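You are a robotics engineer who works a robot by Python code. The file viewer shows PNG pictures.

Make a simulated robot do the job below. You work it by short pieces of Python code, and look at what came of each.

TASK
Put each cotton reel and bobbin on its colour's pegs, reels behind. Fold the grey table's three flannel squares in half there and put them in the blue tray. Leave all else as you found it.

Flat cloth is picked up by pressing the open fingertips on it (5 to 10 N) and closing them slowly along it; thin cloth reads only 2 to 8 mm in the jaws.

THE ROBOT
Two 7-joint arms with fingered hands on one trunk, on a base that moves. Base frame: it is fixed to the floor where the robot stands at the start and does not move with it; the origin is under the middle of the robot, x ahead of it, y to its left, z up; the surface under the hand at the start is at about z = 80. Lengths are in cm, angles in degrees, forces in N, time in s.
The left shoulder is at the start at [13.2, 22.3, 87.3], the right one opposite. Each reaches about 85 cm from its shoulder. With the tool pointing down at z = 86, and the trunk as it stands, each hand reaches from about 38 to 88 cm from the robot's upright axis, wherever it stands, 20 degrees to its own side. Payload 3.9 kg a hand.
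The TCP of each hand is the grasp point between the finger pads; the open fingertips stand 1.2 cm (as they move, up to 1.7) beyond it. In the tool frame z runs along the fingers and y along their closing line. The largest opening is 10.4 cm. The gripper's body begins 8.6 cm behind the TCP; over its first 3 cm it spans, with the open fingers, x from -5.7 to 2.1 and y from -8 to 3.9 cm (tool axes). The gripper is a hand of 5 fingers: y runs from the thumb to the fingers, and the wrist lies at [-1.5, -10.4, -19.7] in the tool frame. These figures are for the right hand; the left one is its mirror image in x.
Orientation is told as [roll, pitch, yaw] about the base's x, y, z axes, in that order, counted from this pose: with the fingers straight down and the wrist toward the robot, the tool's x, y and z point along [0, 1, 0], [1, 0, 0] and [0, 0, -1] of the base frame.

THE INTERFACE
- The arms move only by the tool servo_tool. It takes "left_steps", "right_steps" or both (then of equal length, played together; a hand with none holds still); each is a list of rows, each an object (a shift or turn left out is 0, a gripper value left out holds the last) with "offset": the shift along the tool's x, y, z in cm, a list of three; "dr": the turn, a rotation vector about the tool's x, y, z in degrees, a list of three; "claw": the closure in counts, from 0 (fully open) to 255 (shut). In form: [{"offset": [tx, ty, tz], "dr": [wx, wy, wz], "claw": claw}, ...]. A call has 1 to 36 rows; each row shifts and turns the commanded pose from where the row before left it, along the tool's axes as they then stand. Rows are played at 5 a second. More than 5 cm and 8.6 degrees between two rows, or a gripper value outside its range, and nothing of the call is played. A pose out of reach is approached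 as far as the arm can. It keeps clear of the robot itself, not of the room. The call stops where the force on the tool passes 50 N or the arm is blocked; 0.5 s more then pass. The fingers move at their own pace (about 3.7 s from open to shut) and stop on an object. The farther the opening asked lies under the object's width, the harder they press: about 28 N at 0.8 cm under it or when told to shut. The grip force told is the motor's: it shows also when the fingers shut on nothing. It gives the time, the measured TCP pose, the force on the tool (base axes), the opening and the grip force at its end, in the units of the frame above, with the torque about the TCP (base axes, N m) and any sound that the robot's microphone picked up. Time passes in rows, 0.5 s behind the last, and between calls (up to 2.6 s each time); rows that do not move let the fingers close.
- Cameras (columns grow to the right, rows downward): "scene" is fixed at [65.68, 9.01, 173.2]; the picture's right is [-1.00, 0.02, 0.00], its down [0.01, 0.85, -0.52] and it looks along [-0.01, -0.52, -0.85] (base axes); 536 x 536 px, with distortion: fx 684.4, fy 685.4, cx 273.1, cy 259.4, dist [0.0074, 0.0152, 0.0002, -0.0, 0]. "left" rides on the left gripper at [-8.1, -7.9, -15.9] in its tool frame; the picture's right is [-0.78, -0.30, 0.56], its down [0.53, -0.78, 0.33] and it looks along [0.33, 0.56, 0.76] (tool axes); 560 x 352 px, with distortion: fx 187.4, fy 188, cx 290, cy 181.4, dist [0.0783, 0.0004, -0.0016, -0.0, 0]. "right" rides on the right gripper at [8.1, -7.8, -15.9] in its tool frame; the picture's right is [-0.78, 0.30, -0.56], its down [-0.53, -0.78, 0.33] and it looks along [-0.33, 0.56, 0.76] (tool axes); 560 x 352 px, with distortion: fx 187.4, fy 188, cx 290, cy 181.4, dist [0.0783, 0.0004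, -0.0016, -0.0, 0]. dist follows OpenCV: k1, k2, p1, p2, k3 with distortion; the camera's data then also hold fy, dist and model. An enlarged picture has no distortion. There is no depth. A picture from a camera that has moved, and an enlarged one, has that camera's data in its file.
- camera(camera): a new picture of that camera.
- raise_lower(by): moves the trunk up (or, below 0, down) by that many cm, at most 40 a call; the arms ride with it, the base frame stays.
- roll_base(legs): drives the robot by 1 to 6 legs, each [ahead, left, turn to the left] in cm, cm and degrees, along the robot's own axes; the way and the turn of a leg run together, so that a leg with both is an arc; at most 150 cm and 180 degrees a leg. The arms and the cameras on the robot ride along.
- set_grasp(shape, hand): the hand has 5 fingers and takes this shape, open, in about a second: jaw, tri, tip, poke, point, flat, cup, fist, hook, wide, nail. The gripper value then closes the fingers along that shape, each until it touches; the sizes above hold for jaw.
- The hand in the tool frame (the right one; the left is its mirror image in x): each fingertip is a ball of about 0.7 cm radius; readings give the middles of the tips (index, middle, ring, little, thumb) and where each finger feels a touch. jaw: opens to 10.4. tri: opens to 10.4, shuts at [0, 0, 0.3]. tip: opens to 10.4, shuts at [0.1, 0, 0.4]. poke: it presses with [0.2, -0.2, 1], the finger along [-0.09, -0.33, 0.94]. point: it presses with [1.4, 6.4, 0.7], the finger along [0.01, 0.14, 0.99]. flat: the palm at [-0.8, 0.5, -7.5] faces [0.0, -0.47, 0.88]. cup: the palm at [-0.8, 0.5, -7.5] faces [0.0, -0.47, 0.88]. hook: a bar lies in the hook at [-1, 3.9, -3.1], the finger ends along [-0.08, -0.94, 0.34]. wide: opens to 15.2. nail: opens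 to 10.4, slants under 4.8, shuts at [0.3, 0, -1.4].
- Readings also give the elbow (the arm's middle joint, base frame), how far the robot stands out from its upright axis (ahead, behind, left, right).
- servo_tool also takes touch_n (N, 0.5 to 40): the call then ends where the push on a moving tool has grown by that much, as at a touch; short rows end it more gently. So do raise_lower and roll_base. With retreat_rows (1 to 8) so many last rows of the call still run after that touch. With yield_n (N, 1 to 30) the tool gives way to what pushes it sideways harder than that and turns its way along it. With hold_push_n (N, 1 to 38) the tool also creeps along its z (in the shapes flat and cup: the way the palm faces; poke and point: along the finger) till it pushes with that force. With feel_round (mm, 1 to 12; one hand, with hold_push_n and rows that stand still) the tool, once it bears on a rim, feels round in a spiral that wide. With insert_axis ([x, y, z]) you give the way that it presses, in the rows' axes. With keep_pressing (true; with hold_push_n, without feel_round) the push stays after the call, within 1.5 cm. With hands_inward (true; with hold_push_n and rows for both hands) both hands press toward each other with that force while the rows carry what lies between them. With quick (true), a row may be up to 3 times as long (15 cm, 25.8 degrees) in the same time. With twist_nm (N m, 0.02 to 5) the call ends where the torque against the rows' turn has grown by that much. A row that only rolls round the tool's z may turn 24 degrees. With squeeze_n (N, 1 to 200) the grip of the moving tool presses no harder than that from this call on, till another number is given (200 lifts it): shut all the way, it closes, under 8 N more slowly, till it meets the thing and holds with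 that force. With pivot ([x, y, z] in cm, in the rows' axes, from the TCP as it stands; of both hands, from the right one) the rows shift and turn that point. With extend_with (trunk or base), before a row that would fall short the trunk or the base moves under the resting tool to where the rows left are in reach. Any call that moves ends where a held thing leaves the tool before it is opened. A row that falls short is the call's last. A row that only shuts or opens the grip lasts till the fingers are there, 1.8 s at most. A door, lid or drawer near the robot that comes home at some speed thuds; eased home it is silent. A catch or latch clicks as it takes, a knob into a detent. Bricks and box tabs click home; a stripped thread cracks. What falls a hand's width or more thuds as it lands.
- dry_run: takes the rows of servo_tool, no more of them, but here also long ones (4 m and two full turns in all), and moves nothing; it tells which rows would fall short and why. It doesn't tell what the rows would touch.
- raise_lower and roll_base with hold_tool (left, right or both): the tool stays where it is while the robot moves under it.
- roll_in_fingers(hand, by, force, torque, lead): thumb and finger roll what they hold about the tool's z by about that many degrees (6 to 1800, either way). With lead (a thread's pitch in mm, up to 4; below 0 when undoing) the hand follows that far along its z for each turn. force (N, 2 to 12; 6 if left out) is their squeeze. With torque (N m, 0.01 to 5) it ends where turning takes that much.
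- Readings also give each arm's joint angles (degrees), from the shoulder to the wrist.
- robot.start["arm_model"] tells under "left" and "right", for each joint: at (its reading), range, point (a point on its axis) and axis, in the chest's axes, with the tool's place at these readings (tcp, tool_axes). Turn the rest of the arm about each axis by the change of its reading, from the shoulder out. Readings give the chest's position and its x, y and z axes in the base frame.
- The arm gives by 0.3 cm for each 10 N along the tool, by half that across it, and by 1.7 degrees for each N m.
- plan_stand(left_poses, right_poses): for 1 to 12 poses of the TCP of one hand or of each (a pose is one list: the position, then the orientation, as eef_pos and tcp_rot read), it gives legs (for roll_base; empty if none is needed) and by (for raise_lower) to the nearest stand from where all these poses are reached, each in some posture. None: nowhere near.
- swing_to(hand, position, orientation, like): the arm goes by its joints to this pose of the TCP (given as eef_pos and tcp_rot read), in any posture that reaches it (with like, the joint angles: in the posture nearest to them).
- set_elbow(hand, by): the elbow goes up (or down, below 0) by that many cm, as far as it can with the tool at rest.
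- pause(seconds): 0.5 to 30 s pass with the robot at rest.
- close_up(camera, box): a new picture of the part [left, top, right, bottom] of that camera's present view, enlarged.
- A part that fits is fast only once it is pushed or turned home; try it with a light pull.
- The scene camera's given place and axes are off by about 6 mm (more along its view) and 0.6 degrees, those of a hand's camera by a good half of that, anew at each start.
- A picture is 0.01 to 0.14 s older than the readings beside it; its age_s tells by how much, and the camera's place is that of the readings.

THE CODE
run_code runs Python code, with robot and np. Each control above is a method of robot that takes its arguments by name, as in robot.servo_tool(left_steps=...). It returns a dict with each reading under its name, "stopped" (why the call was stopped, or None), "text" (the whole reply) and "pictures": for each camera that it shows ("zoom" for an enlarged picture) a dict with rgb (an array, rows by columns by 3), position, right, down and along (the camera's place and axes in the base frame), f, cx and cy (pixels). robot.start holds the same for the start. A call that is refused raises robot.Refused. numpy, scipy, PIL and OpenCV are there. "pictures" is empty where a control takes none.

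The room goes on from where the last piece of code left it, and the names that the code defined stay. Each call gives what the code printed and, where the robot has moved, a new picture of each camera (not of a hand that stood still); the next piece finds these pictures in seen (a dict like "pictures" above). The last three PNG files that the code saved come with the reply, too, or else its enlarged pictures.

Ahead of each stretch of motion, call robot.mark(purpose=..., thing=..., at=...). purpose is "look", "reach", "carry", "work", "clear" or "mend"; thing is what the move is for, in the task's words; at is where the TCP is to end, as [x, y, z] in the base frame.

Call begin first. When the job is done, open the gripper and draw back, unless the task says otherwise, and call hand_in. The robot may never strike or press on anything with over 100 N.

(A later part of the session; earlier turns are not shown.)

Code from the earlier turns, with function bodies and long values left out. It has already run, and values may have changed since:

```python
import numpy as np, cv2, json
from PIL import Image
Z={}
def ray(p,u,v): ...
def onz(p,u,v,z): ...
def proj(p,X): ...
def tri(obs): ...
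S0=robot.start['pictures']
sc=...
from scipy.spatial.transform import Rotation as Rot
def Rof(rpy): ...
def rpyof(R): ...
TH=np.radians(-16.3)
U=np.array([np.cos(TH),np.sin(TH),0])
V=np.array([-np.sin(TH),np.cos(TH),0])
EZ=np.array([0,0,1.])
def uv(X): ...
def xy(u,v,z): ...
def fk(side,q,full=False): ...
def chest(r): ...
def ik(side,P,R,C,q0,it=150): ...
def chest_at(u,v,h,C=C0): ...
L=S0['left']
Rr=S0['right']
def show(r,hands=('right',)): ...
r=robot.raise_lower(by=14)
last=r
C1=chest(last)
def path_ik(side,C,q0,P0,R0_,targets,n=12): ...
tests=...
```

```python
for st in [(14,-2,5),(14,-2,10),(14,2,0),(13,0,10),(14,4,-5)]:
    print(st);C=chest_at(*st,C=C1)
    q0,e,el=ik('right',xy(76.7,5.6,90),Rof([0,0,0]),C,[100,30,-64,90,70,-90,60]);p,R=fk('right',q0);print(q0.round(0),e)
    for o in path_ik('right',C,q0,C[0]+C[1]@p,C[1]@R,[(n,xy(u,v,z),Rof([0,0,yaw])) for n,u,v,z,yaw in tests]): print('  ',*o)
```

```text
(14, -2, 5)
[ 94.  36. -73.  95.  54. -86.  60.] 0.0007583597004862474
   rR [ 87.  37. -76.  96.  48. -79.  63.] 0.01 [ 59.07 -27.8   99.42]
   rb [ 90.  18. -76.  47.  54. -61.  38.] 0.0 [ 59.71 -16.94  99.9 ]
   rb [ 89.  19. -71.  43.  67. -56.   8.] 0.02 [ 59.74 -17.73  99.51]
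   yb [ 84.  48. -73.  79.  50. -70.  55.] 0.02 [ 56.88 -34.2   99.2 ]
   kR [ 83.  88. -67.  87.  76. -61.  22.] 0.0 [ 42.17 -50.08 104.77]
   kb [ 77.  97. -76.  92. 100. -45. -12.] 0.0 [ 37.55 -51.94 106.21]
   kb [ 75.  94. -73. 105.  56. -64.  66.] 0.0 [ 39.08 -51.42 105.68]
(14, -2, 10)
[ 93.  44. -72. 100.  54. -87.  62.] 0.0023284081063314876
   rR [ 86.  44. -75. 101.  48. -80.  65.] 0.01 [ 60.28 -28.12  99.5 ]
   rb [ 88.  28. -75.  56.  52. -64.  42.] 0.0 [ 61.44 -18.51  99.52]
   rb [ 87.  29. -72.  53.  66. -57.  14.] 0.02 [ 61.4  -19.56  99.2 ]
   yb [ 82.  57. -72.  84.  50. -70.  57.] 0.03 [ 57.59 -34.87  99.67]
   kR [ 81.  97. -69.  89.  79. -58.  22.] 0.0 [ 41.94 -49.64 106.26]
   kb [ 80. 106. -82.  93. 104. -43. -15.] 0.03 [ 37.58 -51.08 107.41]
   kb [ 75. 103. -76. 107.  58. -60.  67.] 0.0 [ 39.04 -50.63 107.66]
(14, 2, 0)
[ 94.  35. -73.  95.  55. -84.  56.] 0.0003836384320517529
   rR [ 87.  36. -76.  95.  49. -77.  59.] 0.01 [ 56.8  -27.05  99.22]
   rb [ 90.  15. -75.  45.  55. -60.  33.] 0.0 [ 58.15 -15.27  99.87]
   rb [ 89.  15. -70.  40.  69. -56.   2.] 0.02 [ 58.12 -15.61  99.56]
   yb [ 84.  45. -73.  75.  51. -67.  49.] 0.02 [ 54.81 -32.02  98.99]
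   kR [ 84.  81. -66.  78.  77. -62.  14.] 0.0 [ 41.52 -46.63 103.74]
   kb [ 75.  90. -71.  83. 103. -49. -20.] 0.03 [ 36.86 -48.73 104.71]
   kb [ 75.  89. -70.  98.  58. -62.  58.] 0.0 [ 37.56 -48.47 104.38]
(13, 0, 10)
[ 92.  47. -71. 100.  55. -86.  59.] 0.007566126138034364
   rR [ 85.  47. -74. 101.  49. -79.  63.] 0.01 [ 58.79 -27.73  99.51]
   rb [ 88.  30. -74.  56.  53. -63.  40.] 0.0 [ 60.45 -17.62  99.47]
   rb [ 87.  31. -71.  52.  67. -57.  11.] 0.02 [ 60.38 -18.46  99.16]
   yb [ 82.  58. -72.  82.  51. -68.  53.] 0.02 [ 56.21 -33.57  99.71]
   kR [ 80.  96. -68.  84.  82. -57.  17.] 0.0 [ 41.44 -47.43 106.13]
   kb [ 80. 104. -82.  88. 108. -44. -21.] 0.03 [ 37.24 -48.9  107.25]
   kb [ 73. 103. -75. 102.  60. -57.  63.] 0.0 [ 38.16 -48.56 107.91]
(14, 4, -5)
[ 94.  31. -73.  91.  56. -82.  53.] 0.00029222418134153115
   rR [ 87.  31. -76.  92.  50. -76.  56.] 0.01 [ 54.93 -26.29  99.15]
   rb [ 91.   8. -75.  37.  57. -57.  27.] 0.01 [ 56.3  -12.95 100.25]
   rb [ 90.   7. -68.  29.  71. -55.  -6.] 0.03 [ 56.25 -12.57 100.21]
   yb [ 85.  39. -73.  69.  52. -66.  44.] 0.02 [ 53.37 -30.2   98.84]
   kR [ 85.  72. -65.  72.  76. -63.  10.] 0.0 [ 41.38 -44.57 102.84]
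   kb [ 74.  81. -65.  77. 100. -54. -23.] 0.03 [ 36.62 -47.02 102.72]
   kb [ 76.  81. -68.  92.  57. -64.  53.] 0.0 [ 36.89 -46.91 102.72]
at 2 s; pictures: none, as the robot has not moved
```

```python
robot.mark(purpose='reach',thing='cotton reels and bobbins',at=[57.5,-29.3,108.8])
r=robot.roll_base(legs=[[12.5,-6.5,7]])
print(r['text']);last=r
```

```text
clock: 4.3
left_eef_pos: [61.39, 4.06, 109.08]
left_tcp_rot: [0.3, 0.0, 7.2]
left_ft_force: [-0.1, 0.0, -0.2]
left_torque: [0.0, -0.03, -0.02]
left_finger_gap: 10.36
left_gripper_force: 0.1
left_shape: jaw
left_fingertips: [[-0.61, 5.73, 0.34], [1.04, 5.88, 0.4], [2.79, 6.06, 0.02], [4.31, 5.75, -1.9], [-0.04, -5.93, 0.24]]
left_joint angles: [115.4, 19.6, -64.1, 98.4, 71.7, -110.4, 70.8]
left_elbow: [44.5, 30.1, 114.3]
right_eef_pos: [57.43, -29.12, 108.95]
right_tcp_rot: [0.2, -0.1, 7.2]
right_ft_force: [0.1, -0.2, 0.1]
right_torque: [0.03, 0.02, 0.03]
right_finger_gap: 10.36
right_gripper_force: 0.0
right_shape: jaw
right_fingertips: [[0.58, 5.74, 0.26], [-1.1, 5.91, 0.39], [-2.81, 5.89, 0.0], [-4.27, 5.65, -1.87], [0.0, -5.91, 0.19]]
right_joint angles: [13.7, 127.7, 25.4, 119.2, 112.6, -64.2, 43.0]
right_elbow: [24.9, -52.3, 125.7]
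trunk travel left (down, up): [-17.4, 21.8]
robot x, y, heading: [12.89, -5.76, 7.1]
stands out: [57.0, 42.0, 38.0, 56.0]
chest position: [14.82, -5.57, 105.55]
chest axes: [[0.978, 0.1225, -0.1689], [-0.1241, 0.9923, 0.001], [0.1677, 0.02, 0.9856]]
at 4 s; pictures: scene, right, left
```

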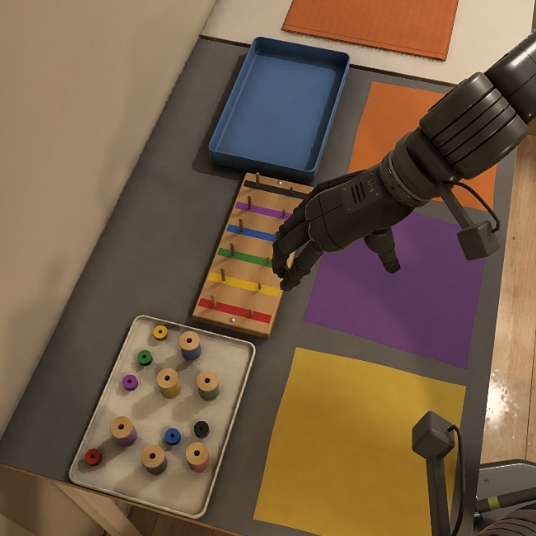

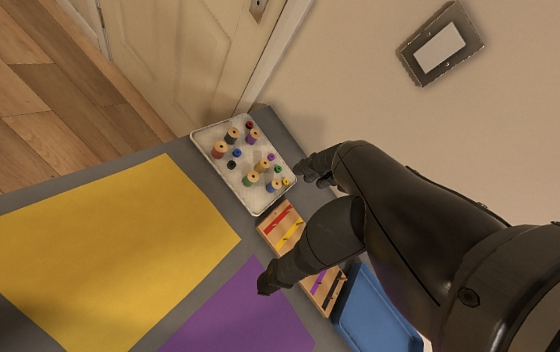

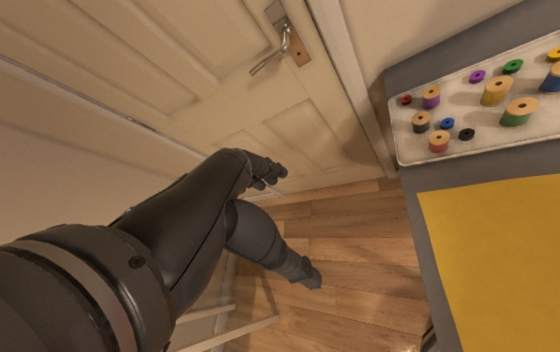

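```python
S2=dict(seen)
Z['r3']=robot.close_up(camera='right',box=[195,110,305,205])['pictures']['zoom']
Z['r3b']=robot.close_up(camera='right',box=[240,190,380,330])['pictures']['zoom']
Z['l3']=robot.close_up(camera='left',box=[390,40,560,160])['pictures']['zoom']
def projN(p,X):
    X=np.asarray(X,float)-p['position']
    z=X@p['along'];x=X@p['right']/z;y=X@p['down']/z
    if 'dist' in p:
        k1,k2,p1,p2,k3=p['dist']; r2=x*x+y*y; s=1+k1*r2+k2*r2*r2+k3*r2**3
        x,y=x*s+2*p1*x*y+p2*(r2+2*x*x), y*s+p1*(r2+2*y*y)+2*p2*x*y
    return np.stack([p['cx']+p['f']*x,p['cy']+p.get('fy',p['f'])*y],-1)
def rect(p,c,half,n=200,ax=None):
    a,b=ax if ax is not None else (-V,-U)
    t=np.linspace(-half,half,n);X=c+t[None,:,None]*a+t[:,None,None]*b
    m=projN(p,X).astype(np.float32)
    return cv2.remap(p['rgb'],m[...,0],m[...,1],cv2.INTER_CUBIC)
def samp(p,X):
    m=projN(p,X).astype(np.float32)
    return cv2.remap(p['rgb'].astype(np.float32),m[...,0],m[...,1],cv2.INTER_LINEAR)
from scipy import ndimage as ndi
from scipy.optimize import least_squares
def findhole(p,c,rh,search=0.9):
    n=161;half=search+2*rh;px=2*half/(n-1)
    im=rect(p,c,half,n,(np.array([1.,0,0]),np.array([0,1.,0]))).astype(float)
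    g=np.log(im.sum(2)+30)
    yy,xx=np.mgrid[:n,:n]-(n-1)/2;k=int(2*rh/px);ky,kx=np.mgrid[-k:k+1,-k:k+1];rr=np.hypot(kx,ky)*px
    a=(rr<rh*0.85).astype(float);b=((rr>rh*1.2)&(rr<rh*1.9)).astype(float);a/=a.sum();b/=b.sum()
    mb=cv2.filter2D(g,-1,b);sb=np.sqrt(np.maximum(cv2.filter2D(g*g,-1,b)-mb**2,0))
    sco=mb-cv2.filter2D(g,-1,a)-1.5*sb;sco[np.hypot(xx,yy)*px>search]=-9
    j,i=np.unravel_index(sco.argmax(),sco.shape)
    c=c+np.array([xx[j,i]*px,yy[j,i]*px,0])
    ang=np.linspace(0,2*np.pi,48,endpoint=False);D=np.stack([np.cos(ang),np.sin(ang),0*ang],1)
    for it in range(3):
        rs=np.linspace(0.4*rh,1.7*rh,60)
        pr=samp(p,c+D[:,None,:]*rs[None,:,None]).sum(2)
        gr=np.maximum(ndi.gaussian_filter1d(pr,1.5,axis=1,order=1),0)**3+1e-9
        re=(gr*rs).sum(1)/gr.sum(1)
        A=np.c_[D[:,:2],np.ones(48)]
        so=least_squares(lambda x:A@x-re,[0,0,rh],loss='soft_l1',f_scale=0.01).x
        c=c+np.array([so[0],so[1],0])
    return c,so[2],sco.max()
P0={k:onz(Z['tray'],*sc[k],84.2 if k[1]=='R' else 81.1) for k in sc}
OBS=[] # view, name, pixel
tiles=[]
for vn in ['tray','r1','r2','r3','l1','l2','l3']:
    row=[]
    for k,c in P0.items():
        p=Z[vn];px=proj(p,c);H,W=p['rgb'].shape[:2]
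        if not(8<px[0]<W-8 and 8<px[1]<H-8): row.append(np.zeros((100,100,3),np.uint8));continue
        c2,rr,q=findhole(p,c,0.4 if k[1]=='R' else 0.3)
        t=rect(p,c2,2,100);cv2.circle(t,(50,50),int(round(rr*25)),(0,255,255),1);cv2.putText(t,'%s %.2f'%(k,q),(2,12),0,0.4,(255,255,255));row.append(t)
        OBS.append((vn,k,proj(p,c2),q,rr))
    tiles.append(np.hstack(row))
Image.fromarray(np.vstack(tiles)).save('holes.png')
Image.fromarray(Z['r3b']['rgb']).save('r3b.png')
```

```text
at 4 s; pictures: holes.png, r3b.png
```

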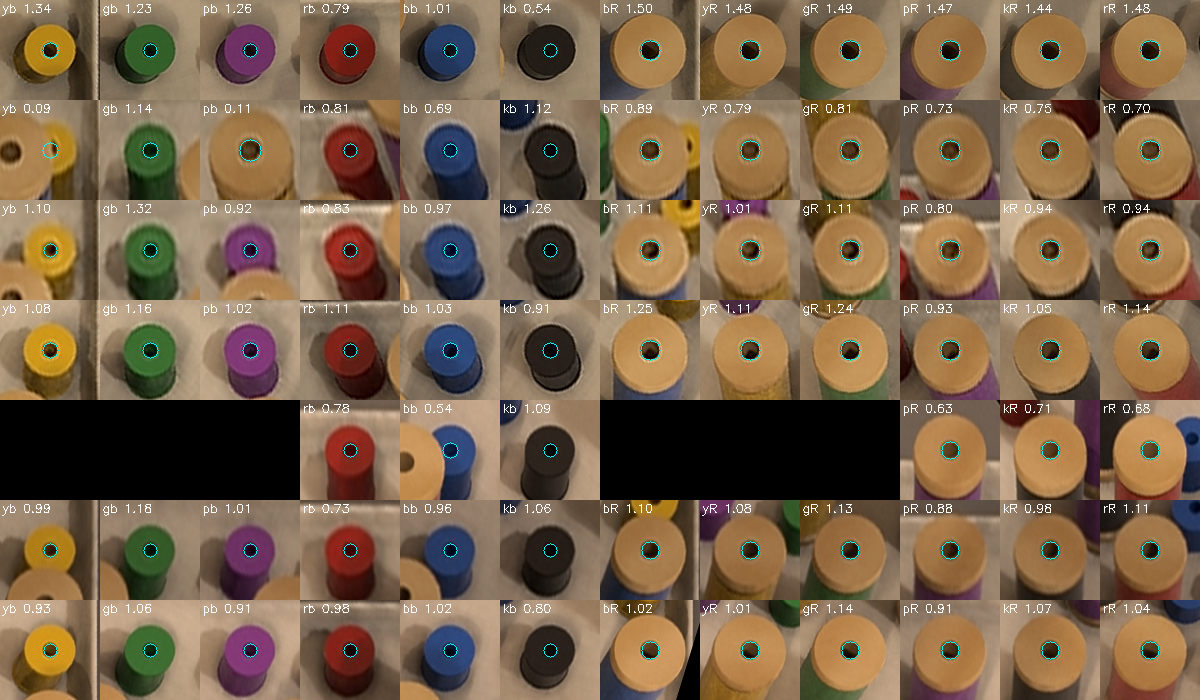

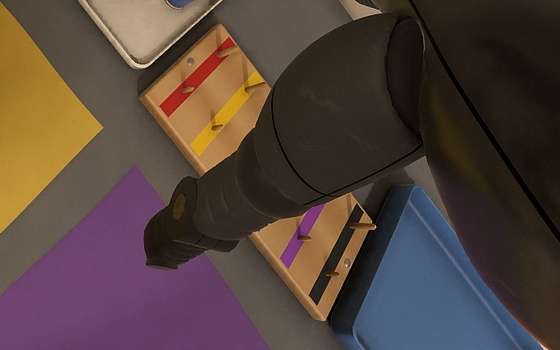

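```python
Z['ra']=robot.close_up(camera='scene',box=[190,245,290,345])['pictures']['zoom']
def findcorner(p,c,su,sv,search=0.5):
    # su,sv: directions into the stripe
    q=1e9
    for it,sr in enumerate((search,0.25,0.2)):
        t=np.linspace(-sr,sr,61);s=np.linspace(0.25,0.9,10);off=[];qs=[]
        for a,b in ((su*U,sv*V),(sv*V,su*U)):
            pr=samp(p,c+s[:,None,None]*b+t[None,:,None]*a)
            pr=np.log(pr+15);d=np.median(pr[:,-12:],axis=(0,1))-np.median(pr[:,:12],axis=(0,1))
            qs.append(np.linalg.norm(d))
            g=np.maximum(ndi.gaussian_filter1d(np.exp(pr)@(d/np.linalg.norm(d)),1.5,axis=1,order=1),0)**4+1e-12
            e=(g*t).sum(1)/g.sum(1);off.append(np.median(e)*a);sd=e.std()
        c=c+off[0]+off[1]
    return c,min(qs)
COL='rygbpk'
cor=dict(r=((83,432),(298,486)),k=((217,77),(412,119)))
for k,v in cor.items(): print(k,[uv(onz(Z['rack'],*q,81.3)) for q in v])
for i,k in enumerate(COL):
    vc=-16.78-4.695*i;uc=78.88-0.045*i
    for su in (1,-1):
        for sv in (1,-1):
            P0['s%s%+d%+d'%(k,su,sv)]=xy(uc-su*5.6,vc-sv*0.65,81.3)
tiles=[];CO=[]
for vn in ['rack','r2','r3b','l2b']:
    p=Z[vn];row=[]
    for k,c in P0.items():
        if k[0]!='s':continue
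        px=proj(p,c);H,W=p['rgb'].shape[:2]
        if not(8<px[0]<W-8 and 8<px[1]<H-8): row.append(np.zeros((60,60,3),np.uint8));continue
        c2,q=findcorner(p,c,int(k[2:4]),int(k[4:6]),0.6)
        t=rect(p,c2,1.5,60);cv2.drawMarker(t,(30,30),(0,255,255),0,7);row.append(t);CO.append((vn,k,proj(p,c2),q))
    tiles.append(np.hstack(row))
Image.fromarray(np.vstack(tiles)).save('cor.png')
print(list(P0)[12:16])
```

```text
r [array([ 84.15, -16.28,  81.3 ]), array([ 72.82, -16.23,  81.3 ])]
k [array([ 84.06, -39.73,  81.3 ]), array([ 72.73, -39.79,  81.3 ])]
['sr+1+1', 'sr+1-1', 'sr-1+1', 'sr-1-1']
at 4 s; pictures: cor.png
```

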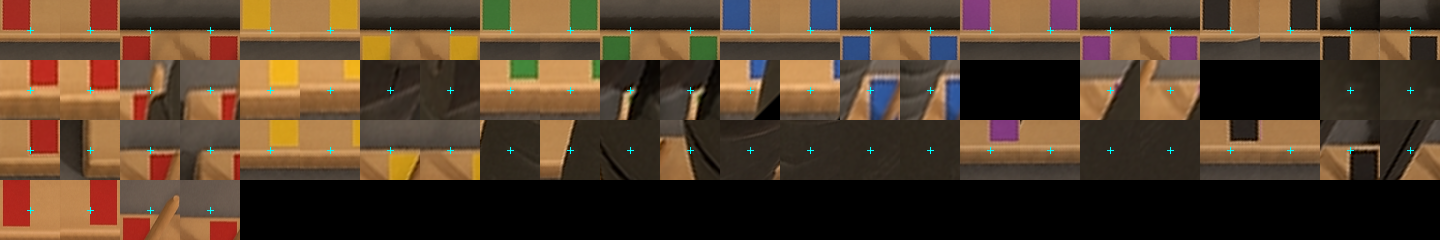

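```python
def camof(vn): return 'scene' if np.allclose(Z[vn]['position'],S0['scene']['position']) else ('left' if vn[0]=='l' else 'right')
def corr(p,x):
    A=np.c_[p['right'],p['down'],p['along']];u_,_,vt=np.linalg.svd(A);A=u_@vt
    B=A@Rot.from_rotvec(np.radians(x[3:6])).as_matrix();q=dict(p)
    q.update(position=p['position']+A@x[:3],right=B[:,0],down=B[:,1],along=B[:,2]);return q
CAL={c:np.zeros(6) for c in ('scene','right','left')}
def cam(vn): return corr(Z[vn],CAL[camof(vn)])
bad={('r1','yb'),('r1','pb'),('l1','bb'),('r2','pb')}
OB=[(a,b,c) for a,b,c,q,rr in OBS if (a,b) not in bad]
PT={k:v.copy() for k,v in P0.items() if k[0]!='s'}
PRIOR=[] # extra residual functions
def ba(verbose=True):
    names=sorted({b for a,b,c in OB});views=sorted({a for a,b,c in OB});ni={n:i for i,n in enumerate(names)}
    hv=[v for v in views if camof(v)!='scene']
    grp=sorted({tuple(np.round(Z[v]['position'],2)) for v in hv});gi={v:grp.index(tuple(np.round(Z[v]['position'],2))) for v in hv}
    byv={v:([ni[b] for a,b,c in OB if a==v],np.array([c for a,b,c in OB if a==v])) for v in views}
    cs=['scene','right','left'];co={v:camof(v) for v in views}
    def grpof(n): return 'board' if n[0]=='s' else ('R' if n in sc and n[1]=='R' else 'b' if n in sc else n[:2])
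    def unpack(x): return dict(zip(cs,x[:18].reshape(3,6))),x[18:18+3*len(names)].reshape(-1,3),x[18+3*len(names):].reshape(-1,6)
    def res(x,det=False):
        cal,X,dv=unpack(x);out=[];d={}
        for v in views:
            p=corr(Z[v],cal[co[v]]+(dv[gi[v]] if v in gi else 0));i,px=byv[v]
            dist=np.linalg.norm(X[i]-p['position'],axis=1)
            e=(projN(p,X[i])-px)/p['f']*dist[:,None];d[v]=e;out.append(e.ravel()/0.02)
        out.append(cal['scene']/np.array([.4,.4,.7,.4,.4,.4]))
        for c in cs[1:]: out.append(cal[c]/np.array([.25,.25,.35,.25,.25,.25]))
        out.append((dv/np.array([.04,.04,.04,.04,.04,.04])).ravel())
        for g in {grpof(n) for n in names}:
            z=X[[ni[n] for n in names if grpof(n)==g],2];out.append((z-z.mean())/0.01)
        for f in PRIOR: out.append(np.atleast_1d(f(cal,dict(zip(names,X)))))
        return d if det else np.concatenate(out)
    x0=np.r_[np.concatenate([CAL[c] for c in cs]),np.concatenate([PT[n] for n in names]),np.zeros(6*len(grp))]
    so=least_squares(res,x0,loss='soft_l1',f_scale=2)
    cal,X,dv=unpack(so.x);CAL.update(cal);PT.update(dict(zip(names,X)))
    if verbose:
        print(CAL);print({v:round(float(np.sqrt((e**2).mean())),3) for v,e in res(so.x,True).items()});print(dv)
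        print('sd',np.sqrt(np.diag(np.linalg.inv(so.jac.T@so.jac)))[:18])
ba()
for k in sc: print(k,uv(PT[k]))
```

```text
{'scene': array([ 0.04, -0.02,  0.04,  0.25,  0.15, -0.08]), 'right': array([-0.05, -0.02,  0.66,  0.21, -0.21,  0.68]), 'left': array([-0.11,  0.02, -0.48,  0.29,  0.09, -0.35])}
{'l1': 0.003, 'l2': 0.003, 'l3': 0.003, 'r1': 0.004, 'r2': 0.005, 'r3': 0.003, 'tray': 0.002}
[[ 0.   -0.01 -0.01  0.02 -0.01  0.  ]
 [ 0.    0.01 -0.   -0.02 -0.    0.  ]
 [ 0.01  0.01 -0.    0.    0.    0.01]
 [-0.01 -0.01  0.    0.02 -0.01 -0.01]
 [-0.   -0.01  0.01  0.    0.    0.  ]
 [-0.    0.01 -0.01 -0.01  0.01 -0.  ]]
sd [0.27 0.27 0.26 0.15 0.18 0.15 0.18 0.18 0.27 0.11 0.1  0.12 0.19 0.16 0.25 0.11 0.1  0.13]
yb [ 87.92 -11.08  81.61]
gb [88.76 -6.76 81.61]
pb [89.42 -2.65 81.61]
rb [90.28  8.52 81.61]
bb [80.95  3.07 81.61]
kb [77.49  1.1  81.61]
bR [82.58 -9.63 84.63]
yR [83.65 -3.49 84.63]
gR [78.24 -4.59 84.63]
pR [87.18  4.55 84.63]
kR [81.83  7.05 84.63]
rR [76.43  5.21 84.63]
at 4 s; pictures: none, as the robot has not moved
```

```python
print(tri([(cam('ra'),*proj(Z['ra'],onz(Z['a'],473,436,81.3))),(cam('l2b'),395,249)]))
print('reel peg tip',tri([(cam('a'),136,265),(cam('l2b'),323,39)]))
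print('bob peg tip',tri([(cam('a'),364,353),(cam('l2b'),390,157)]))
ZB=81.8
def findcorner(p,c,su,sv,search=0.3):
    ref=np.median(samp(p,c+np.linspace(.45,.8,5)[:,None,None]*su*U+np.linspace(.45,.8,5)[None,:,None]*sv*V),axis=(0,1))
    for it,sr in enumerate((search,0.15,0.15)):
        t=np.linspace(-sr,sr,61);s=np.linspace(0.2,0.9,10);off=[];sds=[]
        for a,b in ((su*U,sv*V),(sv*V,su*U)):
            pr=samp(p,c+s[:,None,None]*b+t[None,:,None]*a)
            d=-np.linalg.norm(pr-ref,axis=2)
            g=np.maximum(ndi.gaussian_filter1d(d,1.5,axis=1,order=1),0)**4+1e-12
            e=(g*t).sum(1)/g.sum(1);off.append(np.median(e)*a);sds.append(e.std()+(1 if g.max(1).min()**.25<0.8 else 0))
        c=c+off[0]+off[1]
    return c,max(sds)
c_r=uv(onz(cam('rack'),298,486,ZB));c_k=uv(onz(cam('rack'),412,119,ZB));c_r2=uv(onz(cam('rack'),83,432,ZB));print(c_r,c_k,c_r2)
for i,k in enumerate(COL):
    b=c_r+(c_k-c_r)*i/5
    for su in (1,-1):
        for sv in (1,-1):
            PT['s%s%+d%+d'%(k,su,sv)]=xy(b[0]+(0 if su>0 else c_r2[0]-c_r[0]),b[1]-(1.3 if sv>0 else 0),ZB)
def corners(views,add=True,thr=0.02):
    tiles=[]
    for vn in views:
        p=cam(vn);row=[]
        for k,c in PT.items():
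            if k[0]!='s':continue
            px=proj(p,c);H,W=p['rgb'].shape[:2]
            if not(8<px[0]<W-8 and 8<px[1]<H-8): row.append(np.zeros((60,60,3),np.uint8));continue
            c2,q=findcorner(p,c,int(k[2:4]),int(k[4:6]))
            t=rect(p,c2,1.5,60);cv2.drawMarker(t,(30,30),(0,255,255) if q<thr else (255,0,255),0,7);row.append(t)
            if add and q<thr: OB.append((vn,k,proj(p,c2)))
        tiles.append(np.hstack(row))
    Image.fromarray(np.vstack(tiles)).save('cor.png')
n0=len(OB)
corners(['rack','r2','r3b','l2b'])
```

```text
(array([ 65.12, -36.28,  81.85]), [0.01, 0.01])
reel peg tip (array([ 73.36, -39.48,  85.08]), [0.0, 0.0])
bob peg tip (array([ 67.79, -37.76,  83.55]), [0.0, 0.0])
[ 72.59 -16.58  81.8 ] [ 72.51 -40.14  81.8 ] [ 83.88 -16.62  81.8 ]
at 4 s; pictures: cor.png
```

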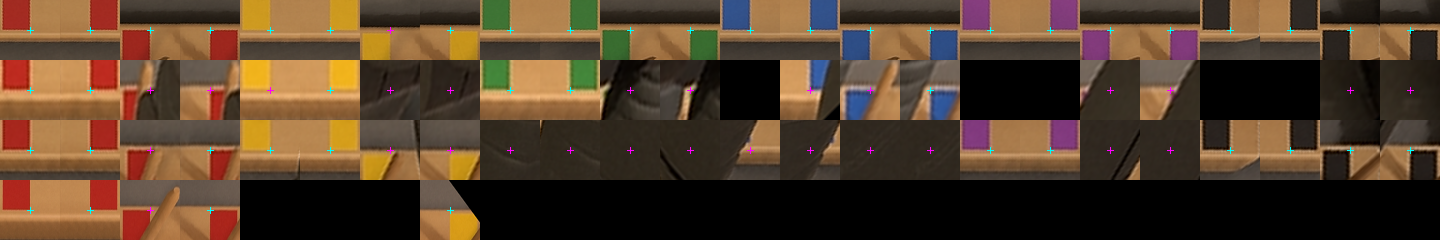

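```python
OB=[o for o in OB if (o[0],o[1]) not in {('r2','sb-1-1'),('l2b','sy-1-1'),('l2b','sy-1+1')}]
ba()
def rackfit():
    A=[];B=[]
    for i,k in enumerate(COL):
        for su in (1,-1):
            for sv in (1,-1):
                n='s%s%+d%+d'%(k,su,sv)
                if any(o[1]==n for o in OB): A.append([1,i,-su,-sv]);B.append(PT[n])
    A=np.array(A,float);B=np.array(B);M=np.linalg.lstsq(A,B,rcond=None)[0]
    return M,np.abs(A@M-B).max()
M,e=rackfit();print([uv(m) for m in M],e)
t1=tri([(cam('a'),136,265),(cam('l2b'),323,39)])[0];t2=tri([(cam('a'),364,353),(cam('l2b'),390,157)])[0]
print(uv(t1-M[0]),uv(t2-M[0]))
def PEG(k):
    M,e=rackfit();a=M[2]*[1,1,0];a/=np.linalg.norm(a)
    return M[0]+COL.index(k[0])*M[1]+a*(DU if k[1]=='R' else -DB)
DU=uv(t1-M[0])[0];DB=-uv(t2-M[0])[0]
def circ(im,p,c,r,col=(0,255,255),s=1):
    a=np.linspace(0,2*np.pi,40);pts=(projN(p,c+r*np.c_[np.cos(a),np.sin(a),0*a])+.5)*s-.5
    cv2.polylines(im,[np.round(pts*16).astype(np.int32)],True,col,1,cv2.LINE_AA,4)
def drawpegs(vn,s=2,name=None):
    p=cam(vn);im=cv2.resize(p['rgb'],None,fx=s,fy=s,interpolation=cv2.INTER_CUBIC)
    for c in COL:
        for t,r_,h in (('R',0.3,3.25),('b',0.225,1.72)):
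            b=PEG(c+t);circ(im,p,b,r_,s=s);circ(im,p,b+h*EZ,0.1,s=s)
    Image.fromarray(im).save(name or 'pegs_%s.png'%vn)
drawpegs('a');drawpegs('rack');drawpegs('l2b')
```

```text
{'scene': array([-0.02,  0.03, -0.02,  0.29,  0.18, -0.09]), 'right': array([-0.04, -0.01,  0.64,  0.21, -0.21,  0.69]), 'left': array([-0.11,  0.03, -0.49,  0.31,  0.1 , -0.36])}
{'l1': 0.003, 'l2': 0.003, 'l2b': 0.007, 'l3': 0.003, 'r1': 0.004, 'r2': 0.006, 'r3': 0.004, 'r3b': 0.005, 'rack': 0.003, 'tray': 0.002}
[[-0.   -0.01 -0.    0.02 -0.01  0.  ]
 [ 0.    0.01  0.   -0.02  0.   -0.  ]
 [ 0.01  0.01 -0.   -0.    0.    0.01]
 [-0.   -0.01  0.01  0.02 -0.01 -0.01]
 [-0.   -0.    0.01  0.    0.    0.01]
 [-0.01  0.01 -0.01 -0.01  0.01 -0.  ]]
sd [0.23 0.24 0.25 0.12 0.14 0.14 0.18 0.18 0.27 0.1  0.09 0.12 0.19 0.16 0.25 0.1  0.09 0.13]
[array([ 78.31, -17.23,  81.85]), array([-0.02, -4.7 ,  0.  ]), array([ 5.6 , -0.02, -0.  ]), array([ 0. ,  0.7, -0. ])] 0.04679559723319926
[ 3.18 -0.09  3.24] [-2.66  0.01  1.72]
at 4 s; pictures: pegs_a.png, pegs_rack.png, pegs_l2b.png
```

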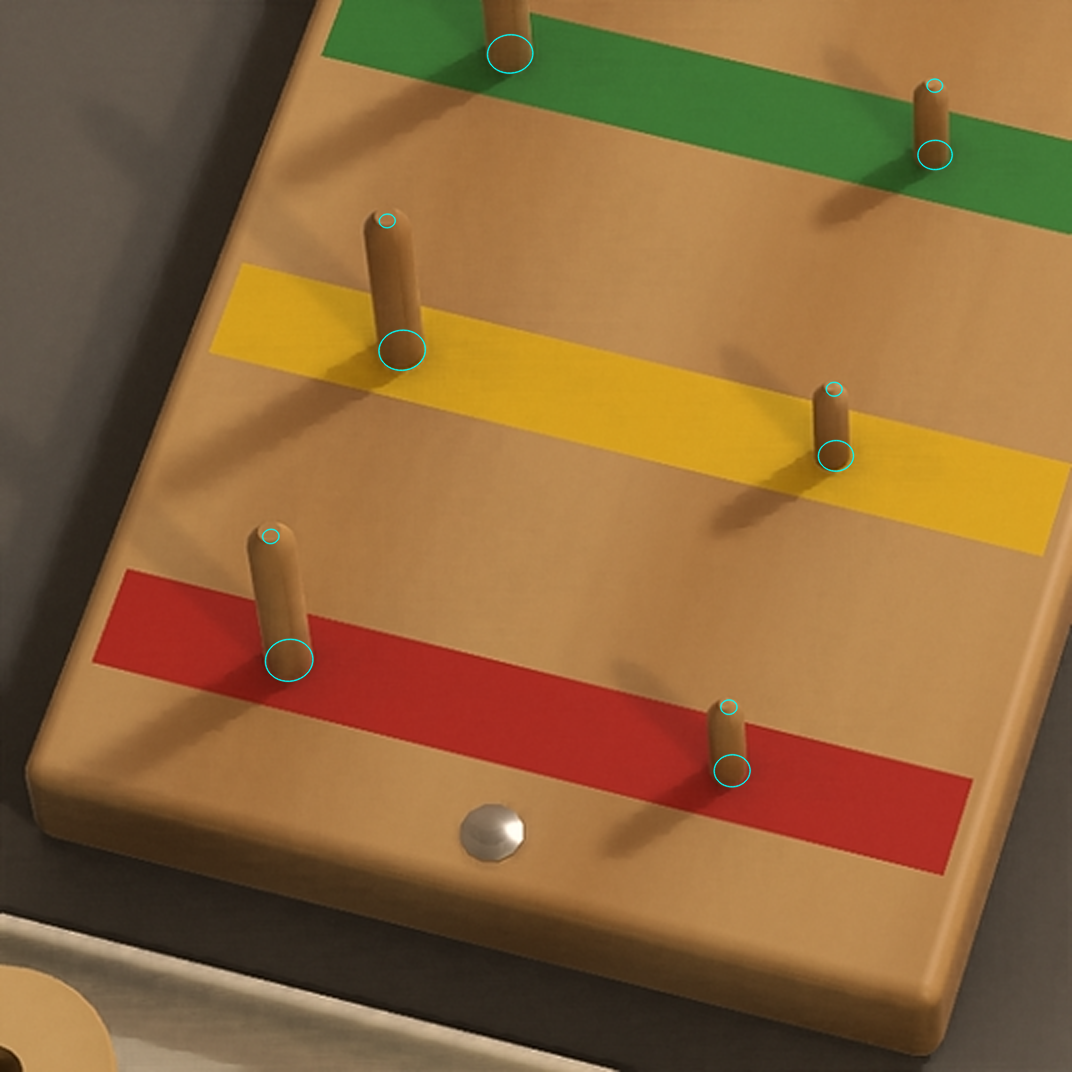

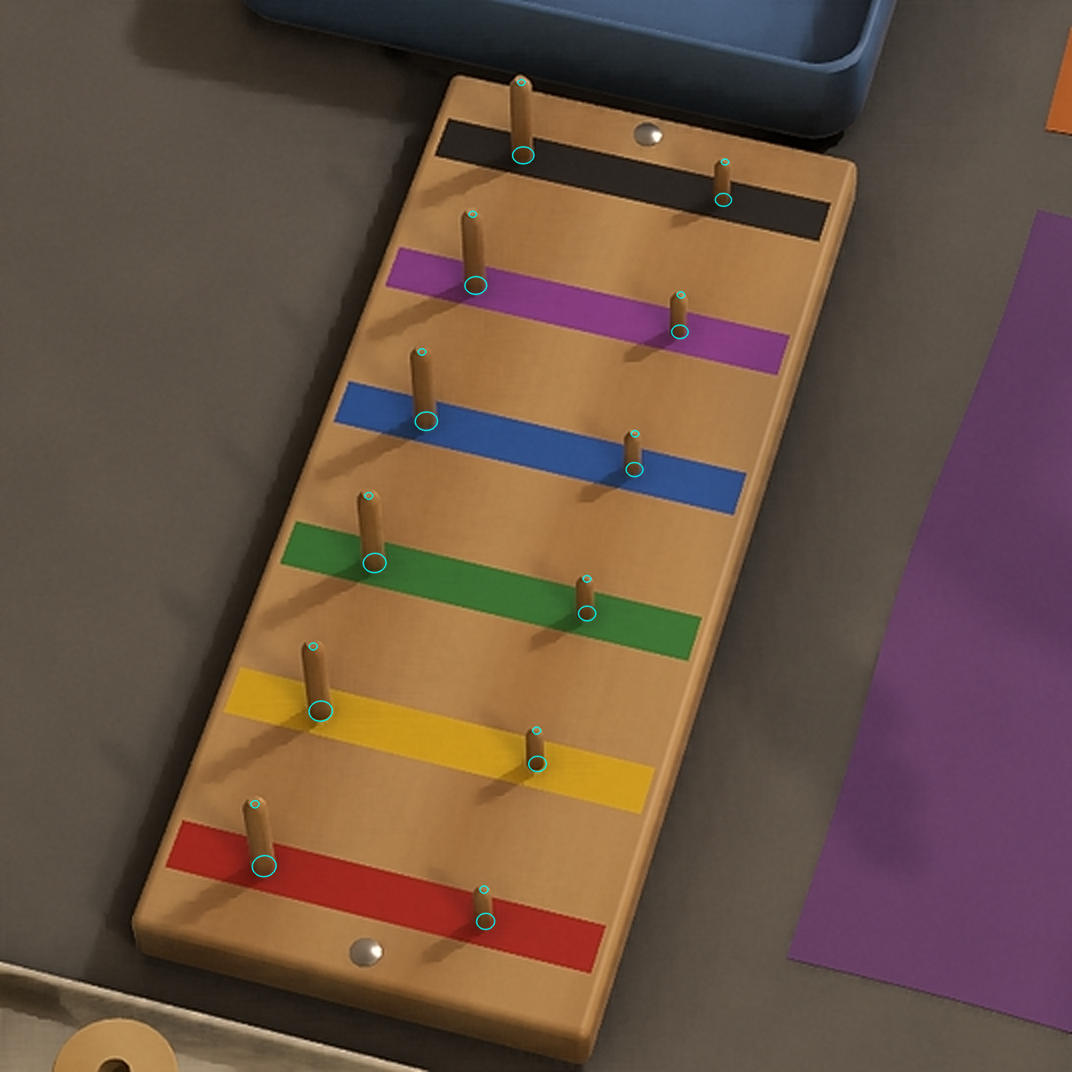

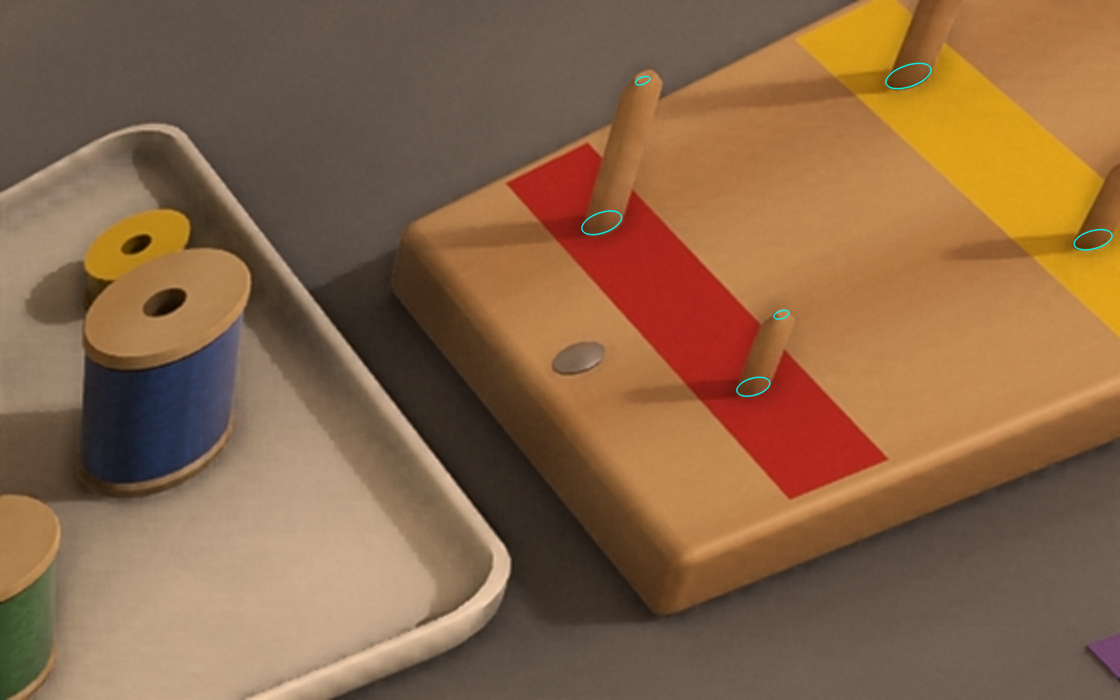

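```python
DU,DB=3.19,2.63
YT=np.degrees(TH)
tgt=np.r_[PT['bR'][:2],93.]
C=chest(last)
q0,e,el=ik('right',tgt,Rof([0,0,YT]),C,[88,50,-72,90,54,-80,60]);print(q0.round(0),e,uv(el))
robot.mark(purpose='reach',thing='blue cotton reel',at=[*PT['bR'][:2],83.2])
r=robot.set_grasp(shape='tri',hand='right');print(r['right_fingertips'],r['right_finger_gap'])
r=robot.swing_to(hand='right',position=tgt.tolist(),orientation=[0,0,YT],like=q0.tolist());show(r);last=r
```

```text
[ 95.  55. -69.  95.  56. -88.  58.] 0.010925729654371292 [ 56.82 -35.78 103.96]
[[0.94, 5.83, 0.33], [-0.93, 5.97, 0.39], [-2.62, -0.71, -4.96], [-3.67, -0.96, -5.54], [0.0, -5.91, 0.19]] 10.2
stopped: None | t 9.3
right xyz [ 76.56 -32.44  93.03] uv [82.59 -9.65 93.03] rot [0.0, 0.1, -16.5] F [0.0, 0.2, 0.0] gap 10.2 grip 0.0 q [92.4, 54.9, -65.5, 95.5, 55.1, -89.9, 57.3] el [ 56.99 -35.64 103.3 ]
at 9 s; pictures: scene, right
```

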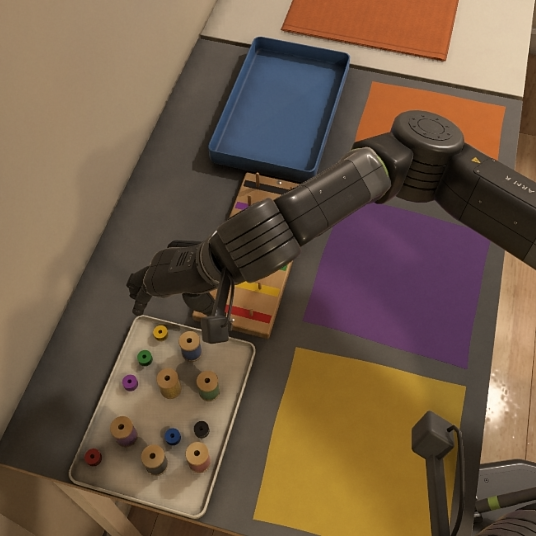

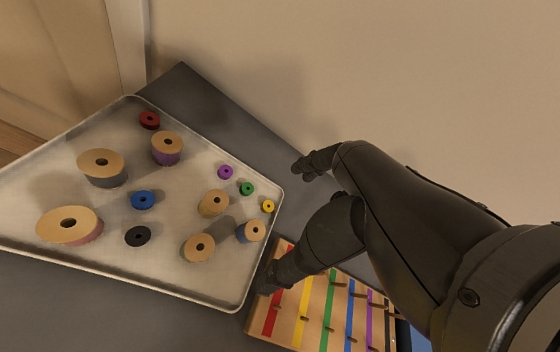

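```python
def zoom(name,camera,box):
    Z[name]=robot.close_up(camera=camera,box=[int(b) for b in box])['pictures']['zoom'];return Z[name]
def holes(vn,keys,add=True,thr=0.5):
    p=cam(vn);row=[]
    for k in keys:
        c=PT[k];px=proj(p,c);H,W=p['rgb'].shape[:2]
        if not(12<px[0]<W-12 and 12<px[1]<H-12): continue
        c2,rr,q=findhole(p,c,0.4 if k[1]=='R' else 0.3,0.5)
        print(vn,k,(c2-c)[:2],round(rr,3),round(q,2))
        if add and q>thr: OB.append((vn,k,proj(p,c2)))
zoom('r4','right',[20,95,290,270]);zoom('r4b','right',[240,235,410,352])
holes('r4',sc)
corners(['r4b'])
zoom('rh','right',[240,125,380,305])
zoom('sh','scene',[115,225,235,345])
Image.fromarray(Z['rh']['rgb']).save('rh.png');Image.fromarray(Z['sh']['rgb']).save('sh.png')
```

```text
r4 yb [ 0.08 -0.07] 0.294 1.38
r4 gb [ 0.09 -0.07] 0.295 1.33
r4 pb [ 0.09 -0.06] 0.296 1.21
r4 rb [ 0.09 -0.05] 0.295 1.2
r4 bb [ 0.07 -0.06] 0.294 0.86
r4 kb [-0.01 -0.1 ] 0.238 0.96
r4 bR [ 0.07 -0.08] 0.388 1.56
r4 yR [ 0.08 -0.07] 0.388 1.33
r4 gR [ 0.06 -0.07] 0.39 1.08
r4 pR [ 0.09 -0.05] 0.39 1.32
r4 kR [ 0.08 -0.05] 0.391 1.15
r4 rR [ 0.06 -0.06] 0.387 1.35
at 9 s; pictures: cor.png, rh.png, sh.png
```

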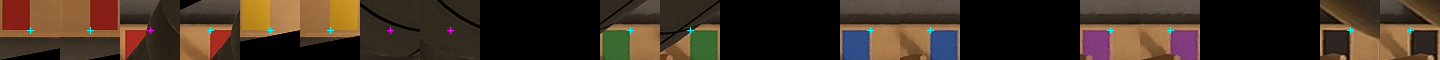

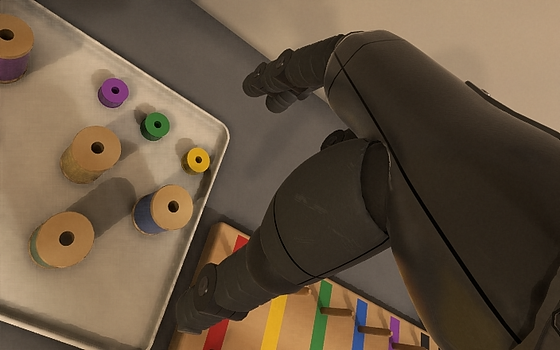

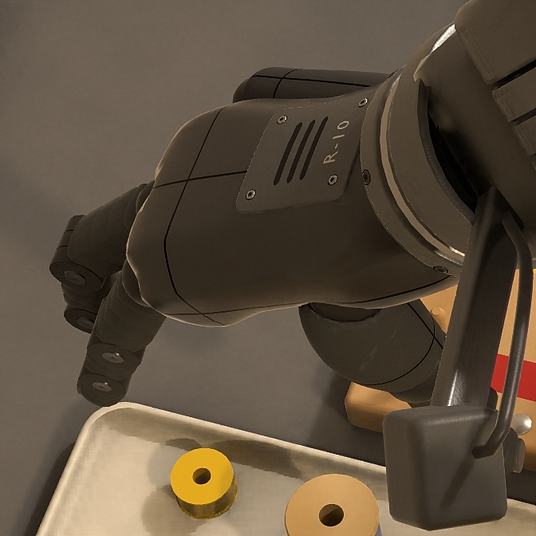

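```python
OB=[o for o in OB if (o[0],o[1]) not in {('r4','kb'),('r4b','sy+1+1'),('r4b','sy+1-1'),('r4b','sr-1-1'),('r4b','sg-1-1')}]
ba()
for k in sc: print(k,uv(PT[k]))
print(uv(rackfit()[0][0]))
def pose(r,h='right'): return np.array(r[h+'_eef_pos'],float),Rof(r[h+'_tcp_rot'])
def Ryaw(y): return Rof([0,0,YT+y])   # yaw against the table
def rows_from(P,R,poses,claws=None):
    rows=[]
    for i,(P2,R2) in enumerate(poses):
        d=dict(offset=(R.T@(P2-P)).round(4).tolist(),dr=np.degrees(Rot.from_matrix(R.T@R2).as_rotvec()).round(4).tolist())
        if claws is not None and claws[i] is not None: d['claw']=int(round(claws[i]))
        rows.append(d);P,R=P2,R2
    return rows
def rounded(pts,rad):
    pts=[np.array(p,float) for p in pts];out=[pts[0]]
    for a,b,c in zip(pts,pts[1:],pts[2:]):
        la,lc=np.linalg.norm(a-b),np.linalg.norm(c-b)
        if min(la,lc)<1e-6: continue
        p0=b+(a-b)/la*min(rad,la*(0.5 if a is not pts[0] else 0.9));p2=b+(c-b)/lc*min(rad,lc*(0.5 if c is not pts[-1] else 0.9))
        for t in np.linspace(0,1,15): out.append((1-t)**2*p0+2*t*(1-t)*b+t*t*p2)
    out.append(pts[-1]);out=np.array(out);s=np.r_[0,np.cumsum(np.linalg.norm(np.diff(out,axis=0),axis=1)+1e-9)]
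    return out,s
def sm(t): t=np.clip(t,0,1);return t*t*(3-2*t)
def flow(P,R,pts,R2=None,step=3.5,rad=3,turn=(0,1),n=None,nmin=3,rstep=7.5):
    path,s=rounded([P]+list(pts),rad);R2=R if R2 is None else R2
    rv=Rot.from_matrix(R2@R.T).as_rotvec();ang=np.degrees(np.linalg.norm(rv))
    if n is None: n=int(max(nmin,np.ceil(1.5*s[-1]/step),np.ceil(1.5*ang/rstep/(turn[1]-turn[0]))))
    out=[]
    for i in range(1,n+1):
        t=i/n;x=sm(t)*s[-1]
        out.append((np.array([np.interp(x,s,path[:,j]) for j in range(3)]),Rot.from_rotvec(rv*sm((t-turn[0])/(turn[1]-turn[0]))).as_matrix()@R))
    return out
def cl(gap): return float(np.clip(255*(1-gap/10.2),0,255))
def play(poses,claws=None,h='right',**kw):
    global last
    P,R=pose(last,h);last=robot.servo_tool(**{h+'_steps':rows_from(P,R,poses,claws)},**kw)
    show(last,(h,));print('  err',np.array(last[h+'_eef_pos'])-poses[-1][0],'tips',last[h+'_fingertips']);return last
ZR=83.7
P,R=pose(last)
ps=flow(P,R,[np.r_[PT['bR'][:2],ZR]],Ryaw(0),n=11)
r=play(ps,[cl(4.6)]*len(ps));print(r['text'])
zoom('rh','right',[230,160,340,260])
zoom('sh','scene',[145,285,235,375])
```

```text
{'scene': array([ 0.03, -0.12, -0.08,  0.25,  0.18, -0.03]), 'right': array([-0.04,  0.06,  0.63,  0.2 , -0.16,  0.74]), 'left': array([-0.07,  0.04, -0.54,  0.35,  0.09, -0.34])}
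{'l1': 0.002, 'l2': 0.003, 'l2b': 0.008, 'l3': 0.003, 'r1': 0.004, 'r2': 0.006, 'r3': 0.004, 'r3b': 0.005, 'r4': 0.004, 'r4b': 0.004, 'rack': 0.003, 'tray': 0.003}
[[-0.   -0.01 -0.    0.02 -0.01 -0.  ]
 [ 0.    0.01  0.   -0.01  0.   -0.01]
 [ 0.01  0.01  0.   -0.01  0.    0.01]
 [-0.01 -0.01  0.    0.02 -0.01 -0.01]
 [ 0.01 -0.01 -0.    0.01  0.01  0.01]
 [-0.01  0.   -0.01 -0.01  0.01 -0.  ]
 [-0.02  0.01  0.01 -0.01 -0.    0.01]]
sd [0.19 0.2  0.24 0.09 0.09 0.09 0.16 0.13 0.21 0.06 0.05 0.08 0.16 0.14 0.22 0.07 0.07 0.08]
yb [ 87.94 -11.19  81.6 ]
gb [88.79 -6.86 81.61]
pb [89.45 -2.75 81.61]
rb [90.32  8.43 81.6 ]
bb [80.97  2.99 81.6 ]
kb [77.51  1.01 81.61]
bR [82.59 -9.73 84.63]
yR [83.67 -3.58 84.63]
gR [78.25 -4.68 84.63]
pR [87.21  4.46 84.63]
kR [81.86  6.97 84.63]
rR [76.45  5.13 84.63]
[ 78.31 -17.33  81.85]
stopped: None | t 11.9
right xyz [ 76.69 -32.32  83.88] uv [82.68 -9.5  83.88] rot [0.1, 0.9, -16.0] F [-0.3, -0.1, -1.2] gap 4.32 grip 0.1 q [83.3, 56.3, -69.1, 96.3, 50.2, -80.0, 61.5] el [ 56.17 -36.4  100.  ]
  err [0.15 0.2  0.18] tips [[0.84, 2.96, 0.45], [-0.86, 3.03, 0.36], [-2.44, -0.68, -5.51], [-3.71, -0.86, -6.15], [0.05, -2.62, 0.24]]
clock: 11.9
left_eef_pos: [61.64, 4.16, 108.86]
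left_tcp_rot: [0.3, 0.2, 7.2]
left_ft_force: [-0.2, -0.5, 0.2]
left_torque: [0.07, -0.01, 0.04]
left_finger_gap: 10.36
left_gripper_force: 0.1
left_shape: jaw
left_fingertips: [[-0.61, 5.73, 0.34], [1.04, 5.88, 0.4], [2.79, 6.06, 0.02], [4.31, 5.75, -1.9], [-0.04, -5.93, 0.24]]
left_joint angles: [115.4, 19.6, -64.1, 98.3, 71.6, -110.3, 70.7]
left_elbow: [44.6, 30.1, 114.2]
right_eef_pos: [76.69, -32.32, 83.88]
right_tcp_rot: [0.1, 0.9, -16.0]
right_ft_force: [-0.3, -0.1, -1.2]
right_torque: [0.03, -0.02, 0.0]
right_finger_gap: 4.32
right_gripper_force: 0.1
right_shape: tri
right_fingertips: [[0.84, 2.96, 0.45], [-0.86, 3.03, 0.36], [-2.44, -0.68, -5.51], [-3.71, -0.86, -6.15], [0.05, -2.62, 0.24]]
right_joint angles: [83.3, 56.3, -69.1, 96.3, 50.2, -80.0, 61.5]
right_elbow: [43.7, -50.7, 100.0]
right joints allow a turn about the tool's z of: [130.0, -130.0]
trunk travel left (down, up): [-17.4, 21.8]
robot x, y, heading: [12.89, -5.75, 7.1]
stands out: [66.0, 42.0, 39.0, 56.0]
chest position: [14.99, -5.49, 105.51]
chest axes: [[0.9776, 0.1227, -0.171], [-0.1245, 0.9922, 0.0005], [0.1698, 0.0208, 0.9853]]
at 12 s; pictures: scene, right, 045_zoom.png, 046_zoom.png
```

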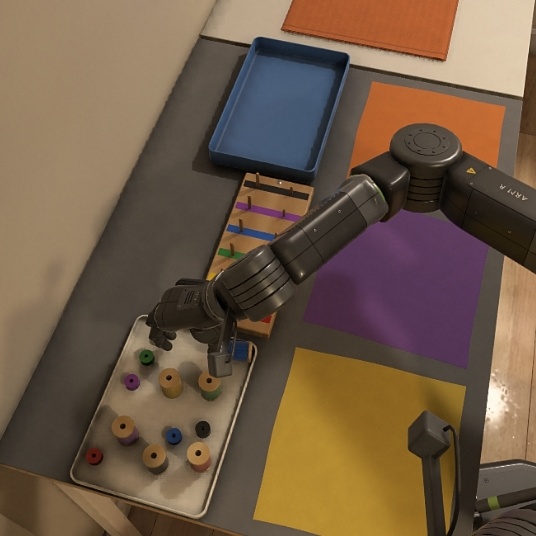

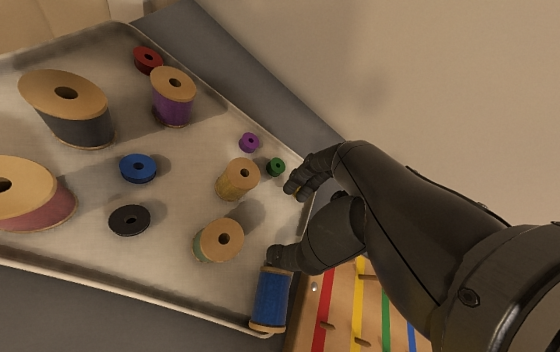

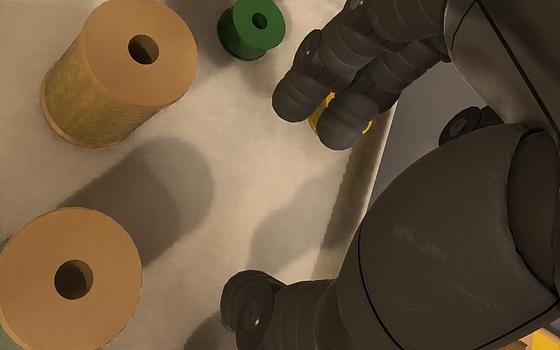

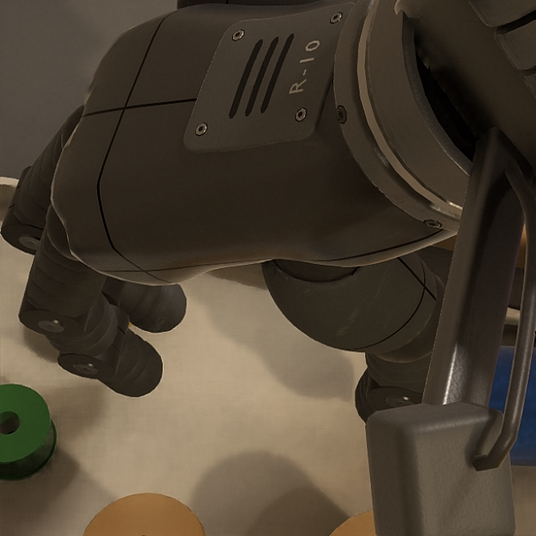

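```python
def drawtips(vn,r,h='right',extra=(),s=2,name=None):
    p=cam(vn);im=cv2.resize(p['rgb'],None,fx=s,fy=s,interpolation=cv2.INTER_CUBIC);im=(255*(im/255.)**0.65).astype(np.uint8)
    P,R=pose(r,h)
    for t in r[h+'_fingertips']:
        X=P+R@np.array(t);c=(proj(p,X)+.5)*s-.5;rad=0.7*p['f']/((X-p['position'])@p['along'])*s
        cv2.circle(im,tuple(int(a) for a in c),int(rad),(0,255,255),1,cv2.LINE_AA)
    for c,rr in extra: circ(im,p,c,rr,(255,255,0),s)
    Image.fromarray(im).save(name or 'tips_%s.png'%vn)
zoom('rh','right',[235,140,375,340]);zoom('sh','scene',[140,280,260,400])
ex=[(PT['bR'],1.5),(PT['bR']-4.2*EZ,1.5)]
drawtips('rh',last,extra=ex);drawtips('sh',last,extra=ex)
zoom('st','scene',[60,310,270,520])
holes('st',[k for k in sc if k not in('bR','yb')],add=False)
zoom('lt','left',[390,20,560,170]);Image.fromarray(Z['lt']['rgb']).save('lt.png')
```

```text
st gb [-0.28 -0.07] 0.297 0.88
st pb [-0.25 -0.08] 0.298 0.96
st rb [-0.18 -0.09] 0.294 0.7
st bb [-0.18 -0.03] 0.294 0.75
st kb [-0.2 -0. ] 0.279 0.44
st yR [-0.23 -0.04] 0.388 1.31
st gR [-0.25  0.01] 0.386 1.24
st pR [-0.2  -0.07] 0.39 1.27
st kR [-0.16 -0.04] 0.39 1.1
st rR [-0.16 -0.  ] 0.388 1.42
at 12 s; pictures: tips_rh.png, tips_sh.png, lt.png
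```

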